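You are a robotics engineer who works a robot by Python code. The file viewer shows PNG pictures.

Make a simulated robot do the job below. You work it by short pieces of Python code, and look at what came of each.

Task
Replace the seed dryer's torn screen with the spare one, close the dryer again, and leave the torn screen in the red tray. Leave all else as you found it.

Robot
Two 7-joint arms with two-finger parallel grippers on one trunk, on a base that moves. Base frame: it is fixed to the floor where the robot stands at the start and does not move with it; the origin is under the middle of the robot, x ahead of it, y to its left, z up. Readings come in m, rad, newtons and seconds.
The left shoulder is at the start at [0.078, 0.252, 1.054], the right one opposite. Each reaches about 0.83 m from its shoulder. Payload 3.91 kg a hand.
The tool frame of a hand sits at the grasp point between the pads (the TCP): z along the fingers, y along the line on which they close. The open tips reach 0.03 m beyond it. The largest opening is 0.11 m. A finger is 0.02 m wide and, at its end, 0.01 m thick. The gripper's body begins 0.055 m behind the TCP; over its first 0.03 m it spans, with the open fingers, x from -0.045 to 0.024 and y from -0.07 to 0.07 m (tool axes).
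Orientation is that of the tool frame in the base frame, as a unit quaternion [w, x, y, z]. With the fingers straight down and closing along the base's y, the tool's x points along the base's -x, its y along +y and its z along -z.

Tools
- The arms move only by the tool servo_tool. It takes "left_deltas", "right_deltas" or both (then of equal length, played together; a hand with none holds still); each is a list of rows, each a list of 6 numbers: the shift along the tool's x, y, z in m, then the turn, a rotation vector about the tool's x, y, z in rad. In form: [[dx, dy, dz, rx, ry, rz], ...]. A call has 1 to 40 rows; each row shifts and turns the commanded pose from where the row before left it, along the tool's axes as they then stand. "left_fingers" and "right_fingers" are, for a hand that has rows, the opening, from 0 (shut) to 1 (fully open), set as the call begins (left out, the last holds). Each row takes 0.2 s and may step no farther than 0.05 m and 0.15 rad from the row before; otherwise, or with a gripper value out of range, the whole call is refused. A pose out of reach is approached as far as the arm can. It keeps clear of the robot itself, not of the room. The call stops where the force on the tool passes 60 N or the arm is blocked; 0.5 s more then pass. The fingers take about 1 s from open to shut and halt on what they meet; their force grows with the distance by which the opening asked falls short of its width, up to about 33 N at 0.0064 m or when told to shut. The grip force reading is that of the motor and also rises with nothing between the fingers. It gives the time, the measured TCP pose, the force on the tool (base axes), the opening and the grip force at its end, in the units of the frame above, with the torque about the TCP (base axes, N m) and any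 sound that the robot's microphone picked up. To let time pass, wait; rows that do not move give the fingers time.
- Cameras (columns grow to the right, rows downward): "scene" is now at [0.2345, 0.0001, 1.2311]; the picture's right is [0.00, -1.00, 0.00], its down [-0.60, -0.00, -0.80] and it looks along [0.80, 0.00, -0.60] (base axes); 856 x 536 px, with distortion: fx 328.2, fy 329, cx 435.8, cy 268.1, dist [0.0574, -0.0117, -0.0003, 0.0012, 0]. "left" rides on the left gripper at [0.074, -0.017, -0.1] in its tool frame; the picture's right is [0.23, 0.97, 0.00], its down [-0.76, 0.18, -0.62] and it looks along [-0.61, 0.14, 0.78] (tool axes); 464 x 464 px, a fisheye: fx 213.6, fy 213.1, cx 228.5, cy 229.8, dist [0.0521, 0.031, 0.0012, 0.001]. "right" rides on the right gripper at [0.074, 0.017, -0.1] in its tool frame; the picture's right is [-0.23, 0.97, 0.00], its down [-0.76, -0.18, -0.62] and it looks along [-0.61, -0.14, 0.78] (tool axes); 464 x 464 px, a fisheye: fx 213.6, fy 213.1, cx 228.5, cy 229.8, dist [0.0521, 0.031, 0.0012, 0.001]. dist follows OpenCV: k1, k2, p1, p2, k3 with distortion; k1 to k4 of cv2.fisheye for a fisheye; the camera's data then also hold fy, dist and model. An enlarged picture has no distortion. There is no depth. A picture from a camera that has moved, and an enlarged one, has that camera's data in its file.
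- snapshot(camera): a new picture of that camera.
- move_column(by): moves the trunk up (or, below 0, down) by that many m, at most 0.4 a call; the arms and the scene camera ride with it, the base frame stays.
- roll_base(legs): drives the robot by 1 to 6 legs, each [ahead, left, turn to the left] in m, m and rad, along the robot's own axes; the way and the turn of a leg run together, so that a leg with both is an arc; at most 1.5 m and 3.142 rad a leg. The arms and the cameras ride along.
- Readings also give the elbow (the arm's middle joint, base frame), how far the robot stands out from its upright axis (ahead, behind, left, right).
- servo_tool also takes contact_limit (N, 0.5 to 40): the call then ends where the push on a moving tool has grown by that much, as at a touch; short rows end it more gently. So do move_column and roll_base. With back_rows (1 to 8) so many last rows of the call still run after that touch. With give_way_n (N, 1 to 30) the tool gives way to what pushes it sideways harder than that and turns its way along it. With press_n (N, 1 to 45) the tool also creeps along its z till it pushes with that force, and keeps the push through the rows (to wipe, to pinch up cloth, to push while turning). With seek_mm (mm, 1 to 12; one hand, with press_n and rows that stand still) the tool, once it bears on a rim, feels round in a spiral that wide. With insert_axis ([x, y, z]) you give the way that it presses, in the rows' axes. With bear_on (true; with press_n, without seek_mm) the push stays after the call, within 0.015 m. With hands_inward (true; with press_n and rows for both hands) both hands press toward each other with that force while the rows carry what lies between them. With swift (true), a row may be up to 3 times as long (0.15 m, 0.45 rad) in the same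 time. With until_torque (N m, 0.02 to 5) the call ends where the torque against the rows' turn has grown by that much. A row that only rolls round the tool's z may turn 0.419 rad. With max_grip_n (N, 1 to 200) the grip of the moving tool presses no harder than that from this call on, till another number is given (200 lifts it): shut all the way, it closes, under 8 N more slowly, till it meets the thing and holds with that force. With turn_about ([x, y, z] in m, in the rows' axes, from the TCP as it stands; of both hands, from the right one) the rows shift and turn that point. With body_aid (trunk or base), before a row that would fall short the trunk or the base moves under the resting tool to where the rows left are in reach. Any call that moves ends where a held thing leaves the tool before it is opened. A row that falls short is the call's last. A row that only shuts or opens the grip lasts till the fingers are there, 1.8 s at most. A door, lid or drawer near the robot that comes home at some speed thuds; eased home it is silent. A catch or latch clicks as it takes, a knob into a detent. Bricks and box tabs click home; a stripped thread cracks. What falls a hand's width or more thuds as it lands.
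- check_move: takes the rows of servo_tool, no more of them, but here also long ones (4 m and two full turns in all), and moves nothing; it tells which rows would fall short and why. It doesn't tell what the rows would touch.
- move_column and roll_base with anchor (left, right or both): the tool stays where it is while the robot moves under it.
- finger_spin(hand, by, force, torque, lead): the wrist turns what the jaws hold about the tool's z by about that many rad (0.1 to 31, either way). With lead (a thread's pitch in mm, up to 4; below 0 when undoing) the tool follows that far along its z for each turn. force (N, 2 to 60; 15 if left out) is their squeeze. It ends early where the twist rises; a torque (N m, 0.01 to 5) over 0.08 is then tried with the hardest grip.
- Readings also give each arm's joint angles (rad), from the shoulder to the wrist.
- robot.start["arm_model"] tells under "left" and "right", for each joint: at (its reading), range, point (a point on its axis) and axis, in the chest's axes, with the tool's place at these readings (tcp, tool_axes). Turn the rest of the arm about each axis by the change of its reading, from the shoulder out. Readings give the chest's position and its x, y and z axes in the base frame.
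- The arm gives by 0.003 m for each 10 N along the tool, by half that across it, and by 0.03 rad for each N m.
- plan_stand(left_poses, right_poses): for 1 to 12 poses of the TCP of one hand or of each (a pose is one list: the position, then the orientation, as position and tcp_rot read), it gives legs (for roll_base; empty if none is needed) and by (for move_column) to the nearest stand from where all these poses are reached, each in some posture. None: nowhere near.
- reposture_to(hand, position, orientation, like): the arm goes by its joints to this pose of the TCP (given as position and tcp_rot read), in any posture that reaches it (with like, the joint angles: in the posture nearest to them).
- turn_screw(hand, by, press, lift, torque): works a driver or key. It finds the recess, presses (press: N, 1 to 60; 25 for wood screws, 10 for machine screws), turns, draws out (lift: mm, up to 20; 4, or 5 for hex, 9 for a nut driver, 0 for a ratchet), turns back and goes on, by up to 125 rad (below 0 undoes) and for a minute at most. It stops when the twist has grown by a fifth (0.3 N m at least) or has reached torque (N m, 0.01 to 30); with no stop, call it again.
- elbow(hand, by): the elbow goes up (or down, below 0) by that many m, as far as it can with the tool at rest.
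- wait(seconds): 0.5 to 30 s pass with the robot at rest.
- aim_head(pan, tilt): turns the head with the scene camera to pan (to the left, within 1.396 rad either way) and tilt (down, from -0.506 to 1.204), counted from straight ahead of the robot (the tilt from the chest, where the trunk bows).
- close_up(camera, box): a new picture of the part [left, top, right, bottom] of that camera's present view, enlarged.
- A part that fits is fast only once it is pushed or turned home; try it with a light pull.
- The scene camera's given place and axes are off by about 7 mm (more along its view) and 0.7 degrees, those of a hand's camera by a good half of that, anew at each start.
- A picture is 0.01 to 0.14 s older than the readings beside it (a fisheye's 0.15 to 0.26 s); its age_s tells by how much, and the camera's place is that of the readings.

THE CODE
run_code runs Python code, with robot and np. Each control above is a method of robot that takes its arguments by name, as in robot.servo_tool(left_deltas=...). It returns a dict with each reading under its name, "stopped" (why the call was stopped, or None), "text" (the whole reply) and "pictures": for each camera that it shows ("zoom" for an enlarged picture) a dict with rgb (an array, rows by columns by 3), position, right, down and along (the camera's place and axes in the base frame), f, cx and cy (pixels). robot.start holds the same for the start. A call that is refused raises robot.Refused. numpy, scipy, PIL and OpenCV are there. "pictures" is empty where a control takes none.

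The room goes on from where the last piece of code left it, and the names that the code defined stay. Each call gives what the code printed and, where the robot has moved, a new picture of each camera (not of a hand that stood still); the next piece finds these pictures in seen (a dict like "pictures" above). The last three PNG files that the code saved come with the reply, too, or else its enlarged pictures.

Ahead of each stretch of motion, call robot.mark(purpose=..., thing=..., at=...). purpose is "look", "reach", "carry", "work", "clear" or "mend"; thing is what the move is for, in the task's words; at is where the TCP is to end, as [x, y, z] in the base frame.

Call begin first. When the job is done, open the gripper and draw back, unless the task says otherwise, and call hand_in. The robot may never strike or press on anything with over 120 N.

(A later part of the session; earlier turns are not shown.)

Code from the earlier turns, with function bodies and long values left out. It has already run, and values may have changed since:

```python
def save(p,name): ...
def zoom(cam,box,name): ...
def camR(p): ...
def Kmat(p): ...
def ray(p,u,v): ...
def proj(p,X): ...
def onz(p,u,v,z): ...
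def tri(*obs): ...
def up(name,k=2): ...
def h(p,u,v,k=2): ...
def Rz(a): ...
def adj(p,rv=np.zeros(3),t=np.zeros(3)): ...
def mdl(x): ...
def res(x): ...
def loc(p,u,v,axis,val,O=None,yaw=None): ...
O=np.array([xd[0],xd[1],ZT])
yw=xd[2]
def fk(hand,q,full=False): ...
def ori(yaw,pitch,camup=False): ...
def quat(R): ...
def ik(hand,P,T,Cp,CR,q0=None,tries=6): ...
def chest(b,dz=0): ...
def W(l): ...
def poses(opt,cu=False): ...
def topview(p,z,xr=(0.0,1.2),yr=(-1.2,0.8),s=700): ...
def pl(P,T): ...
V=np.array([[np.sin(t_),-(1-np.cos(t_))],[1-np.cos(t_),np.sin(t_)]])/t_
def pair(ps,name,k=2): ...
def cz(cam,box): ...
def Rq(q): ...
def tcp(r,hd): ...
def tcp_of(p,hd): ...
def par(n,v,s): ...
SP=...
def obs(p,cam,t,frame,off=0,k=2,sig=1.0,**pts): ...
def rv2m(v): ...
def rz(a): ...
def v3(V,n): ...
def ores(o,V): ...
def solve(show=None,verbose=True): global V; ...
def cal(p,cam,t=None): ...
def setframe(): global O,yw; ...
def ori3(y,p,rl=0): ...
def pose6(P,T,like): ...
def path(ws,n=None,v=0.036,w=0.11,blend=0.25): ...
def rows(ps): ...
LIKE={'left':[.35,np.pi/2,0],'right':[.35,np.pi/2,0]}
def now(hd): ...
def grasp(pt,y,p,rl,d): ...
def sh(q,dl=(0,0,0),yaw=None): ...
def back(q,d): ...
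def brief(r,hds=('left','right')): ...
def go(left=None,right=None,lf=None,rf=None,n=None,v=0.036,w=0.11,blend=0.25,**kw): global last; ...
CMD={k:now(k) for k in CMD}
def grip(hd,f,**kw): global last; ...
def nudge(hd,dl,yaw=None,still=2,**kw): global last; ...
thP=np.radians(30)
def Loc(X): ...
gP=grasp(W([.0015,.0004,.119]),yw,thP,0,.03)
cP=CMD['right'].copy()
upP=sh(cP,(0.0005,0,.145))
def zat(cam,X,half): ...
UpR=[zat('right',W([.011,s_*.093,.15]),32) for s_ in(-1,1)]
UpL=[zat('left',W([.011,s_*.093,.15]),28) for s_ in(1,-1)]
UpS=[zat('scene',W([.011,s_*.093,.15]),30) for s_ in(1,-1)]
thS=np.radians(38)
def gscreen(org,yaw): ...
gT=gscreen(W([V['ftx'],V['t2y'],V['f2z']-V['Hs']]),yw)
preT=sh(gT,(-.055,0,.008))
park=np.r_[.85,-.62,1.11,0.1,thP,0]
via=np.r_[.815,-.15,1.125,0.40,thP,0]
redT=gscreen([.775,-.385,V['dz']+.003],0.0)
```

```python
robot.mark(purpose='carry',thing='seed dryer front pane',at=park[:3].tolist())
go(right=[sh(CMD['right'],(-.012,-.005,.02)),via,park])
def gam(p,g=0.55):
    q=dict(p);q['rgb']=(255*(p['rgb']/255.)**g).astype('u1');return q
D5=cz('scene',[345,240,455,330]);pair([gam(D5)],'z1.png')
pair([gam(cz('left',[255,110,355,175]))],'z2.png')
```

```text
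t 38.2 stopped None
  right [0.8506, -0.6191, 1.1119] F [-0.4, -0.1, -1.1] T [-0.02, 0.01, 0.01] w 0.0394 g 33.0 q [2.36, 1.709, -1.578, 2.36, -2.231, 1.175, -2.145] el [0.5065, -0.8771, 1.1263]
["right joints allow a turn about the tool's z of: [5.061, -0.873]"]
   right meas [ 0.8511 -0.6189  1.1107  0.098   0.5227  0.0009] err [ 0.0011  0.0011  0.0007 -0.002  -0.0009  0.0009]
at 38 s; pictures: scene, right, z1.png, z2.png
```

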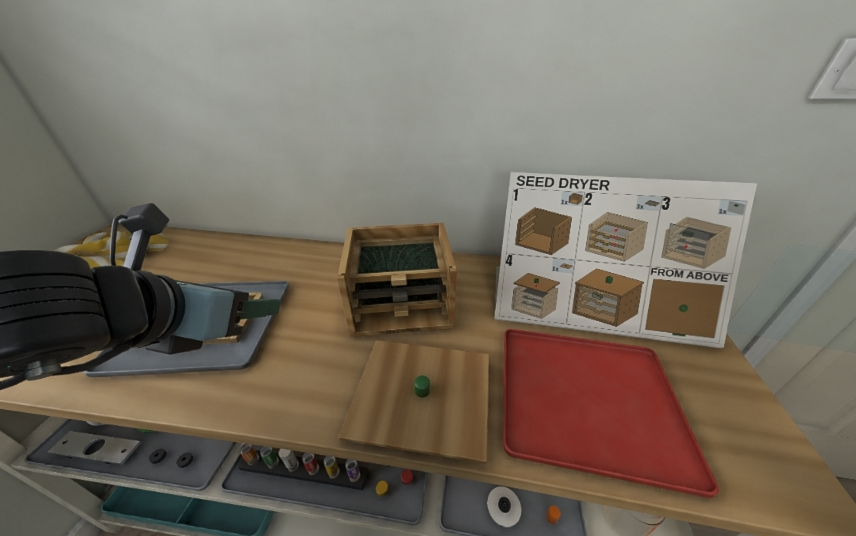

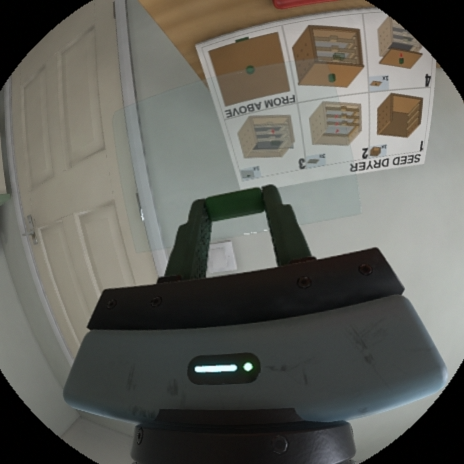

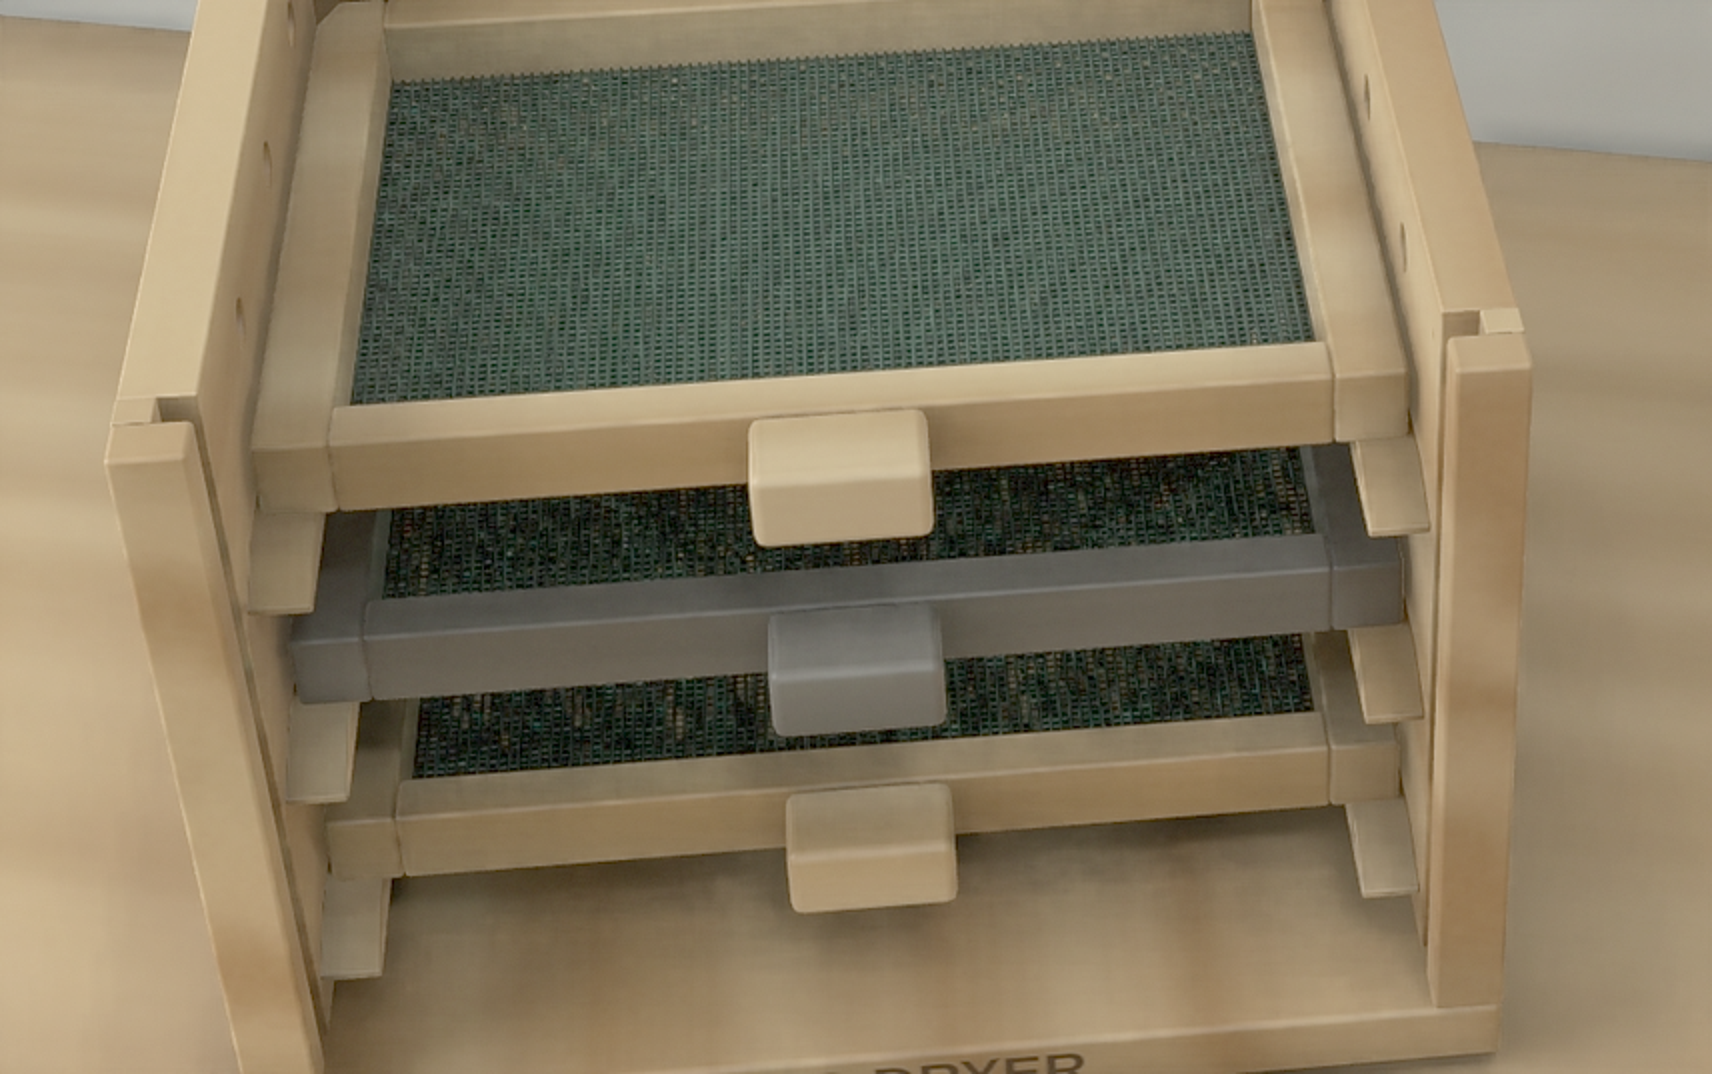

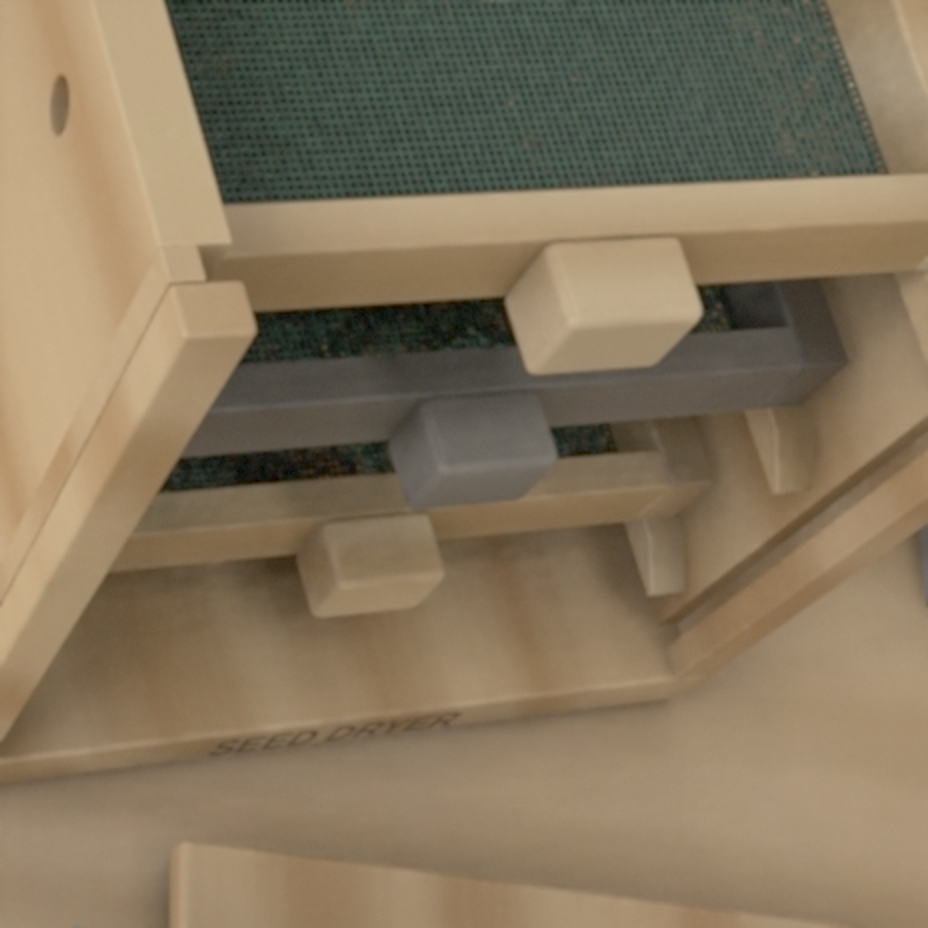

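```python
obs(D5,'scene',4,'d',sig=1.2,f2L=(363,638),f2Lb=(372,699),f2R=(1331,567),f2Rb=(1333,630),f1L=(396,817),f1Lb=(405,876),f1R=(1330,744),f1Rb=(1331,804),f3L=(328,445),f3R=(1334,375),f3Lb=(337,511),f3Rb=(1336,442))
robot.mark(purpose='reach',thing='torn screen',at=gT[:3].tolist())
CMD['left'][:3]=now('left')[:3]
go(left=[sh(preT,(-.04,0,.02)),preT],v=0.03,blend=0.5)
def zL(X,half): return gam(zat('left',X,half),0.7)
A7=[zL(W([.02,s_*.085,.11]),48) for s_ in(1,-1)];pair(A7,'z1.png')
B7=[zL(W([.17,s_*.085,.135]),36) for s_ in(1,-1)];pair(B7,'z2.png')
C7=zL(W([.02,0,.07]),60);pair([C7],'z3.png')
```

```text
t 40.7 stopped None
  left [0.8116, -0.0696, 0.9272] F [-0.4, -0.2, 0.5] T [0.01, -0.02, -0.02] w 0.0491 g 0.0 q [1.78, 0.367, -1.515, 1.761, -2.731, 1.522, 1.52] el [0.496, 0.1092, 1.0494]
["left joints allow a turn about the tool's z of: [5.236, -1.571]"]
   left meas [ 0.8097 -0.0715  0.9264  0.4686  0.6607 -3.1385] err [-0.0014  0.0001  0.0001 -0.0009 -0.0025  0.0031]
at 41 s; pictures: scene, left, z1.png, z2.png, z3.png
```

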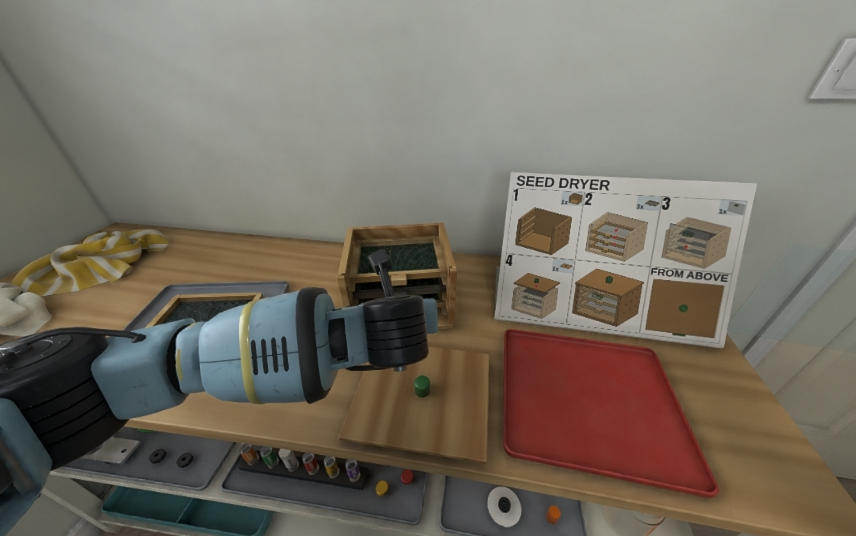

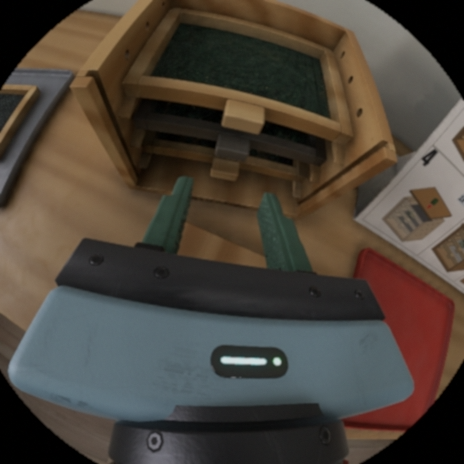

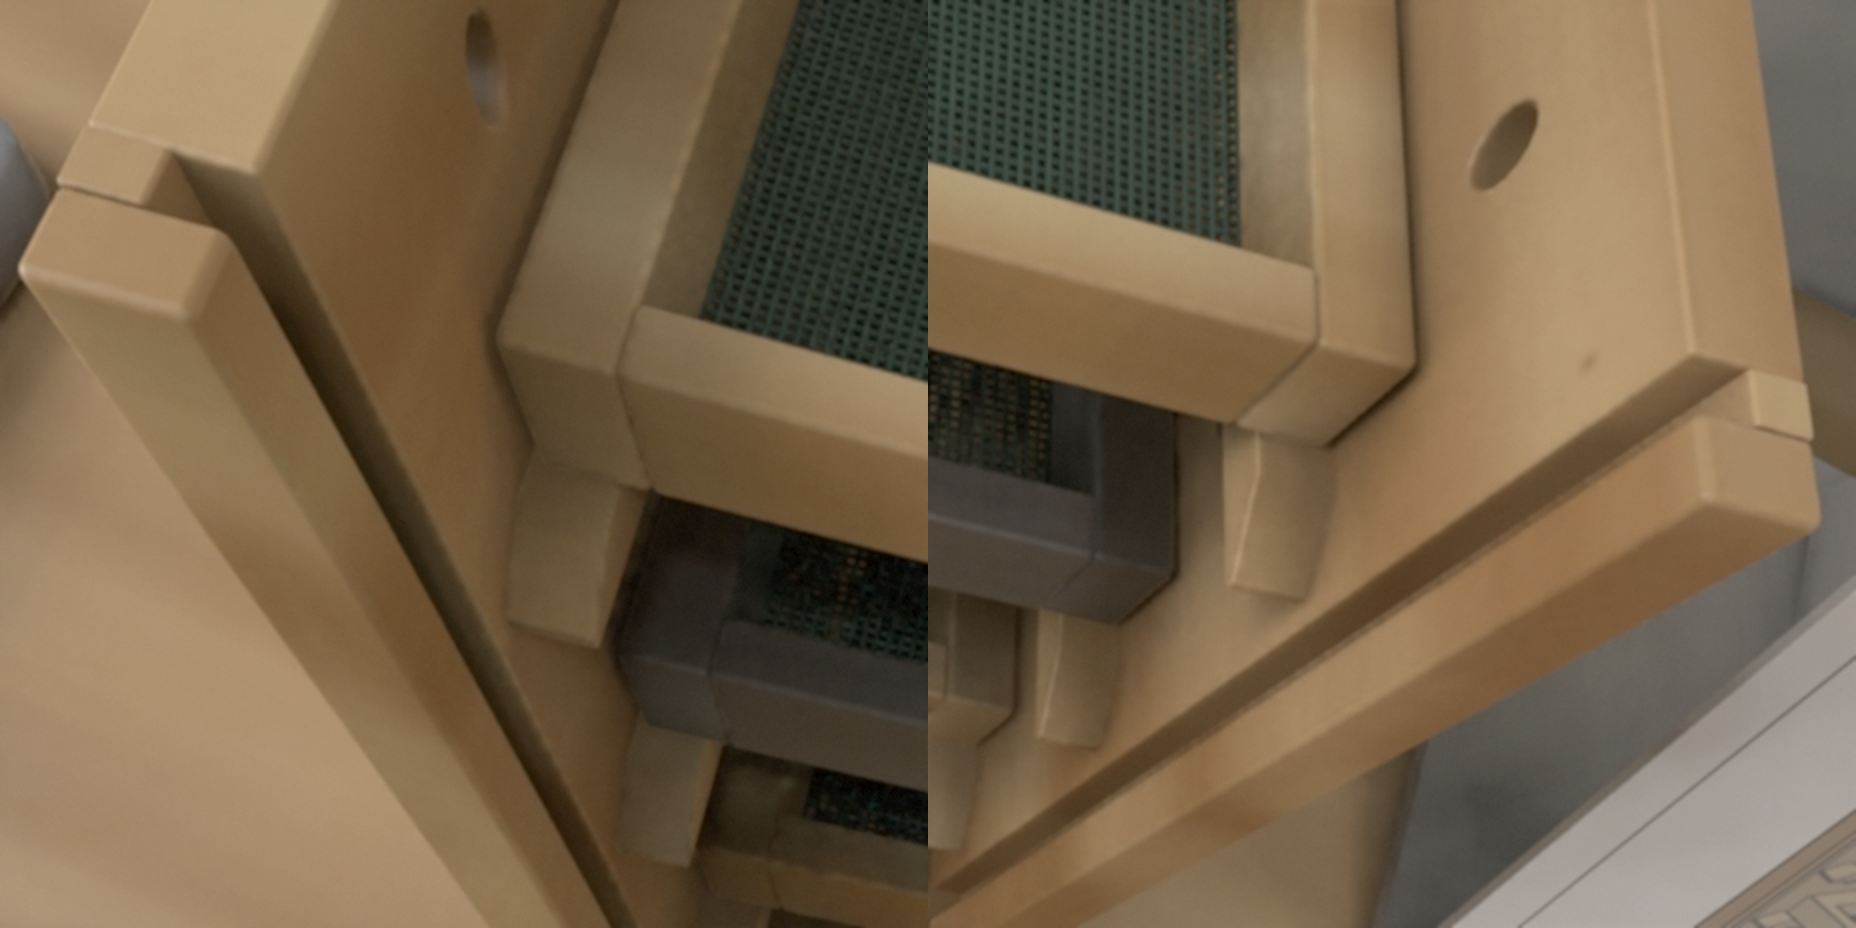

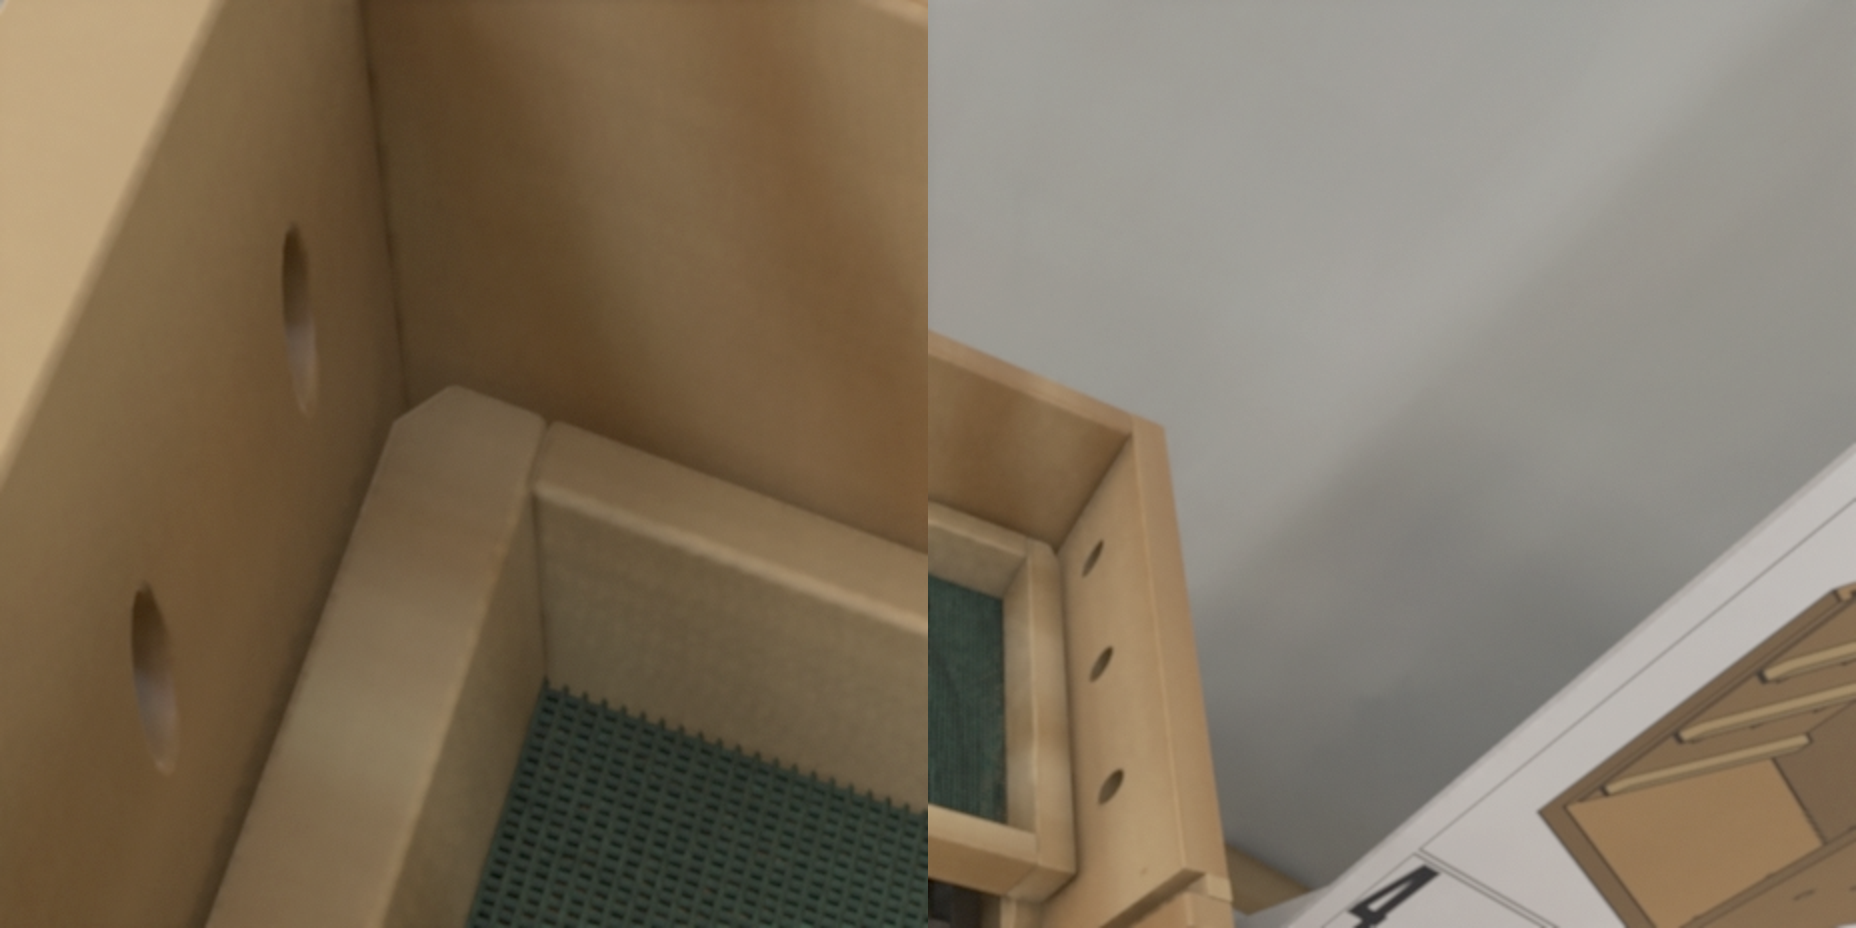

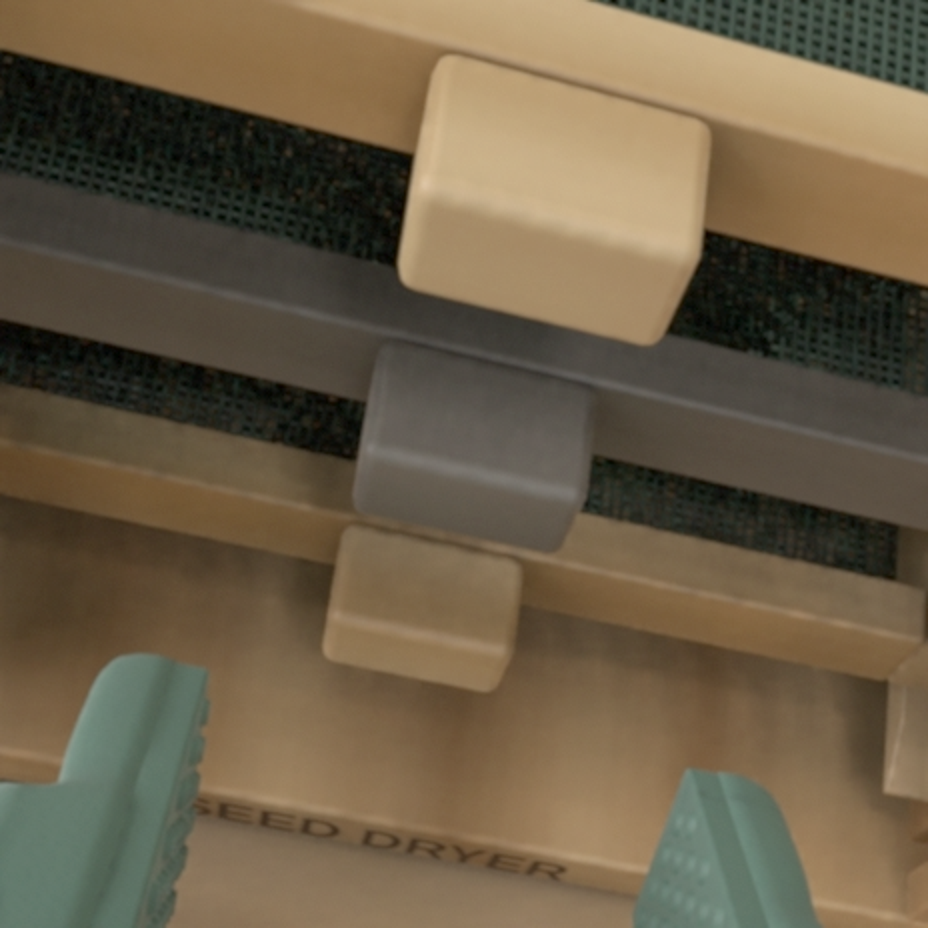

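```python
obs(A7[0],'left',7,'d',sig=2,giL=(253,173),gbL=(170,149),gfL=(139,206),goL=(55,185),f3L=(619,371),f3Lb=(651,491),f2L=(711,674),f2Lb=(725,741))
obs(A7[1],'left',7,'d',928,sig=2,giR=(1694,355),gbR=(1749,370),gfR=(1755,425),goR=(1813,440),f3R=(1319,341),f3Rb=(1235,426),f2R=(1093,556),f2Rb=(1044,609))
obs(B7[0],'left',7,'d',sig=2.5,f3BL=(550,419))
obs(B7[1],'left',7,'d',928,sig=1.2,f3BR=(1028,537),wiBR=(1132,433),wBR=(1164,426))
obs(C7,'left',7,'d',sig=2,f1Rb=(889,680))
SP.update(pn5='fx+fw,gw-.055+.02455,fz',mn5='fx+fw,-(gw-.055+.02455),fz',pf5='fx-fw,gw-.055+.02455,fz')
obs(C7,'left',7,('left',*tcp_of(C7,'left')),sig=1.5,mn5=(208,669),pn5=(686,768))
solve(verbose=False);setframe()
print({n:round(float(V[n]),4) for n in V if n.startswith('nleft7')})
def truepose(p,hd,t):
    # tool pose implied by the picture itself
    q=adj(p,v3(V,f'n{hd}{t}_r'),v3(V,f'n{hd}{t}_t'));return pose6(*tcp_of(q,hd),LIKE[hd])
def tip(m): return m[:3]+ori3(*m[3:])[:,2]*.03
m=truepose(C7,'left',7);print(m,'tip',Loc(tip(m)),m[3]-yw, 'raw',Loc(tip(now('left'))))
cc=cal(C7,'left',7);print([loc(*h(cc,u,v),2,V['f2z']-.001,O,yw) for u,v in ((367,400),(591,440))])
```

```text
cost 132.57293095549275 774
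scene_t0 0.0008±0.0005; scene_r0 0.0079±0.0012; scene_t1 -0.0001±0.0007; scene_r1 -0.0040±0.0012; scene_t2 -0.0111±0.0006; scene_r2 -0.0041±0.0010; left_t0 0.0002±0.0002; left_r0 0.0022±0.0013; left_t1 0.0027±0.0004; left_r1 0.0033±0.0011; left_t2 -0.0038±0.0005; left_r2 0.0107±0.0011; right_t0 -0.0031±0.0002; right_r0 0.0085±0.0014; right_t1 -0.0010±0.0004; right_r1 -0.0142±0.0011; right_t2 -0.0064±0.0005; right_r2 0.0021±0.0009; dx 0.8544±0.0005; dy -0.0495±0.0003; dz 0.8222±0.0007; dyaw 0.4699±0.0011; W 0.2090±0.0003; Dp 0.1787±0.0005; H 0.1546±0.0004; tb 0.0117±0.0003; ov 0.0027±0.0002; Wi 0.1858±0.0003; sx 0.6852±0.0005; sy 0.3188±0.0007; sz 0.8244±0.0008; syaw 0.4033±0.0011; Ws 0.1824±0.0004; Ds 0.1331±0.0003; Hs 0.0129±0.0001; bw 0.0118±0.0001; fb 0.0094±0.0002; fw 0.0097±0.0001; gw 0.0558±0.0001; fz 0.0289±0.0005; fx 0.0002±0.0003; b0x 0.0001±0.0007; b0y 0.0000±0.0010; b0a -0.0002±0.0012; kx 0.0920±0.0011; ky -0.0011±0.0006; kh 0.0215±0.0008; hx -0.0098±0.0005; hy -0.0003±0.0002; hz 0.1282±0.0005; hw 0.0391±0.0003; hh 0.0164±0.0004; px 0.0081±0.0006; tx 0.0170±1.0000; t1y -0.0002±0.0002; t1z 0.0400±1.0000; t2y -0.0000±0.0002; t2z 0.0800±1.0000; ftx 0.0350±0.0003; f1z 0.0410±0.0004; f2z 0.0808±0.0004; td 0.0166±0.0003; tt 0.0126±0.0005; tw 0.0270±0.0004; tbz -0.0001±0.0005; tl 0.0075±0.0003; gx0 0.0086±0.0003; gx1 0.0146±0.0003; gy 0.0988±0.0002; bt 0.0097±0.0008; f3z 0.1208±0.0004; t3y -0.0001±0.0001
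{'nleft7_t0': 0.0001, 'nleft7_r0': 0.0011, 'nleft7_t1': 0.0004, 'nleft7_r1': 0.0007, 'nleft7_t2': -0.0015, 'nleft7_r2': 0.0002}
[ 0.8092 -0.0718  0.9279  0.4681  0.6595 -3.1391] tip [-0.0267  0.0006  0.0873] -0.0017703944854963738 raw [-0.0261  0.0006  0.0858]
[array([0.0259, 0.0143, 0.0798]), array([ 0.0275, -0.0138,  0.0798])]
at 41 s; pictures: none, as the robot has not moved
```

```python
CMD['left'][:3]=m[:3]
def gscreen(org,yaw): return grasp(np.array(org)+rz(yaw)@[-.004,0,.0095],yaw,thS,-np.pi,.03)
gT=gscreen(W([V['ftx'],.0001,V['f2z']-V['Hs']]),yw)
go(left=[gT],v=0.012,contact_limit=5)
if not last['stopped']:
    mT=grip('left',0.0);print(Loc(tip(mT)))
    A8=[zL(W([.025,s_*.082,.105]),45) for s_ in(1,-1)];pair(A8,'z1.png')
    C8=gam(cz('left',[160,130,290,260]),.7);pair([C8],'z2.png');refT=seen['left']
```

```text
t 43.6 stopped None
  left [0.861, -0.0451, 0.9168] F [-0.6, -0.5, 0.4] T [0.01, -0.02, -0.04] w 0.0491 g 0.1 q [1.778, 0.323, -1.499, 1.529, -2.723, 1.356, 1.429] el [0.4998, 0.1018, 1.0478]
["left joints allow a turn about the tool's z of: [5.061, -1.745]"]
   left meas [ 0.862  -0.0462  0.9166  0.4678  0.6589 -3.1402] err [ 0.001  -0.0001 -0.0015 -0.0021 -0.0044  0.0014]
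t 44.3 stopped None
  left [0.8609, -0.0456, 0.9168] F [0.0, -0.2, -0.2] T [-0.05, -0.02, -0.01] w 0.027 g 33.2 q [1.778, 0.323, -1.499, 1.529, -2.723, 1.356, 1.431] el [0.5041, 0.0979, 1.0488]
["left joints allow a turn about the tool's z of: [5.061, -1.745]"]
   meas [ 0.8618 -0.0467  0.9165  0.4668  0.6588 -3.1411] err [ 0.0009 -0.0006 -0.0016 -0.0031 -0.0045  0.0005]
[ 0.0316 -0.0009  0.076 ]
at 44 s; pictures: scene, left, z1.png, z2.png
```

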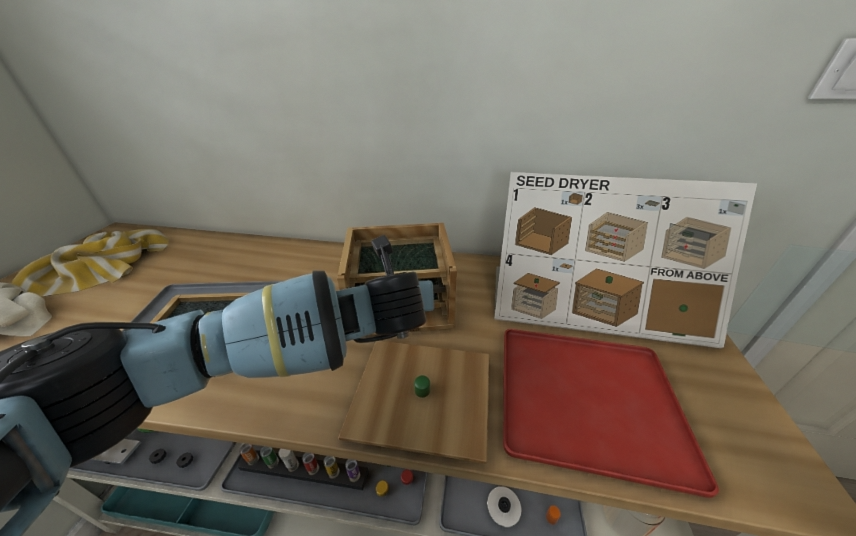

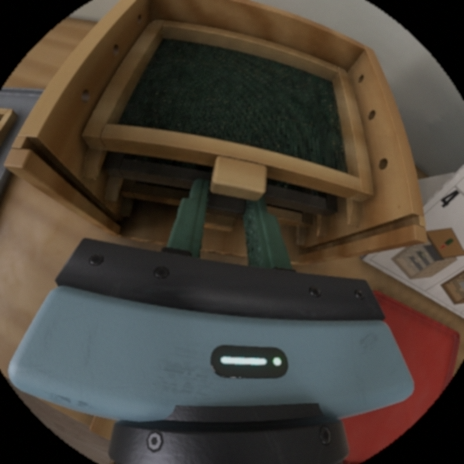

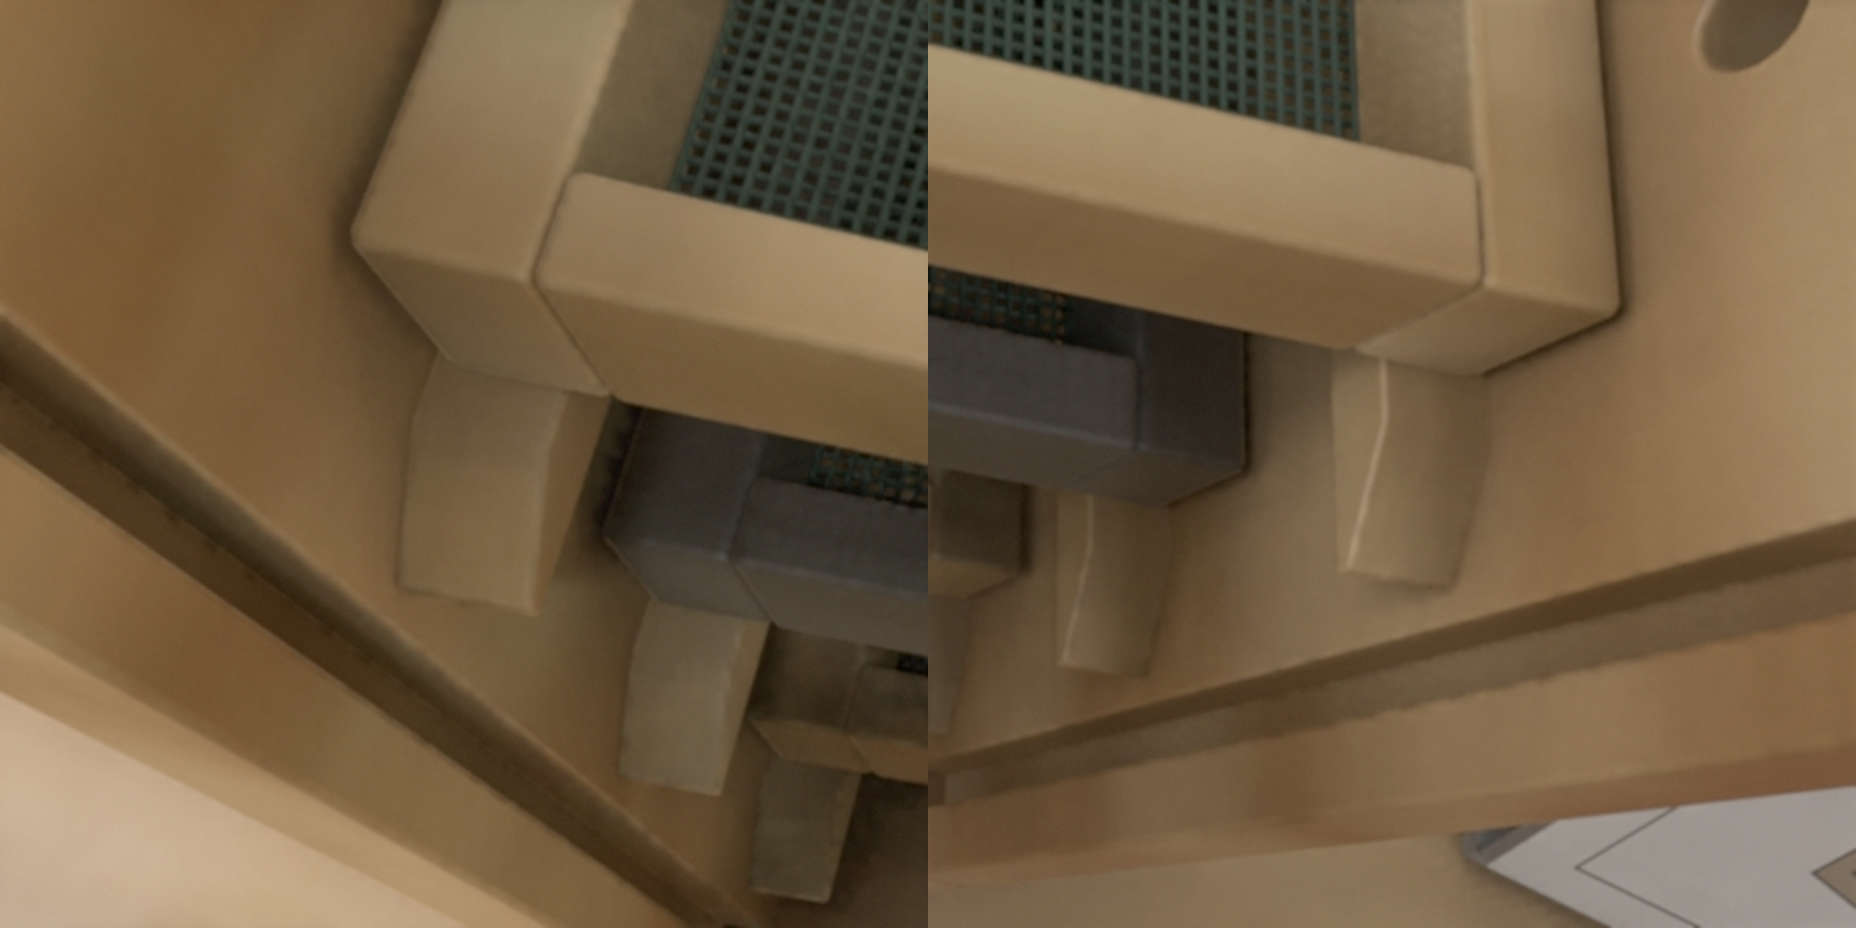

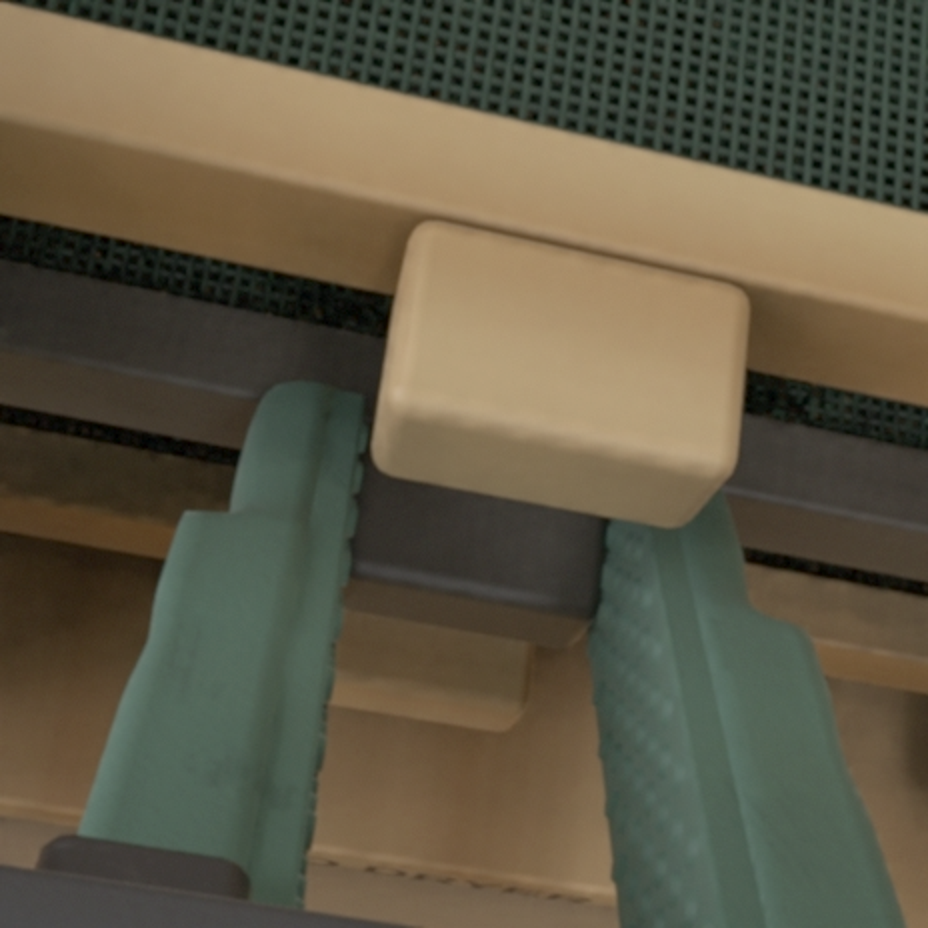

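```python
cT=CMD['left'].copy()
outT=sh(cT,(-.183,.0003,.003))
robot.mark(purpose='work',thing='torn screen',at=outT[:3].tolist())
go(left=[sh(cT,(-.02,.0003,.002)),outT],v=0.012,contact_limit=8)
mOut=now('left');print(Loc(tip(mOut)));refOut=robot.snapshot(camera='left')['pictures']['left']
A9=[zL(W([-.005,s_*.085,.085]),36) for s_ in(1,-1)];pair(A9,'z1.png')
B9=[zL(W([-.145,s_*.08,.083]),32) for s_ in(1,-1)];pair(B9,'z2.png')
```

```text
t 52.4 stopped None
  left [0.6968, -0.1281, 0.9202] F [-0.5, 0.4, -1.4] T [-0.01, 0.03, 0.01] w 0.027 g 33.1 q [2.004, 0.312, -1.854, 2.136, -2.594, 1.733, 1.997] el [0.5147, 0.1006, 1.113]
["left joints allow a turn about the tool's z of: [3.142, -1.222]"]
   left meas [ 0.6972 -0.1287  0.9192  0.4665  0.6618 -3.1405] err [-0.0005 -0.0001 -0.0019 -0.0033 -0.0015  0.0011]
[-0.1524  0.0005  0.0786]
at 52 s; pictures: scene, left, z1.png, z2.png
```

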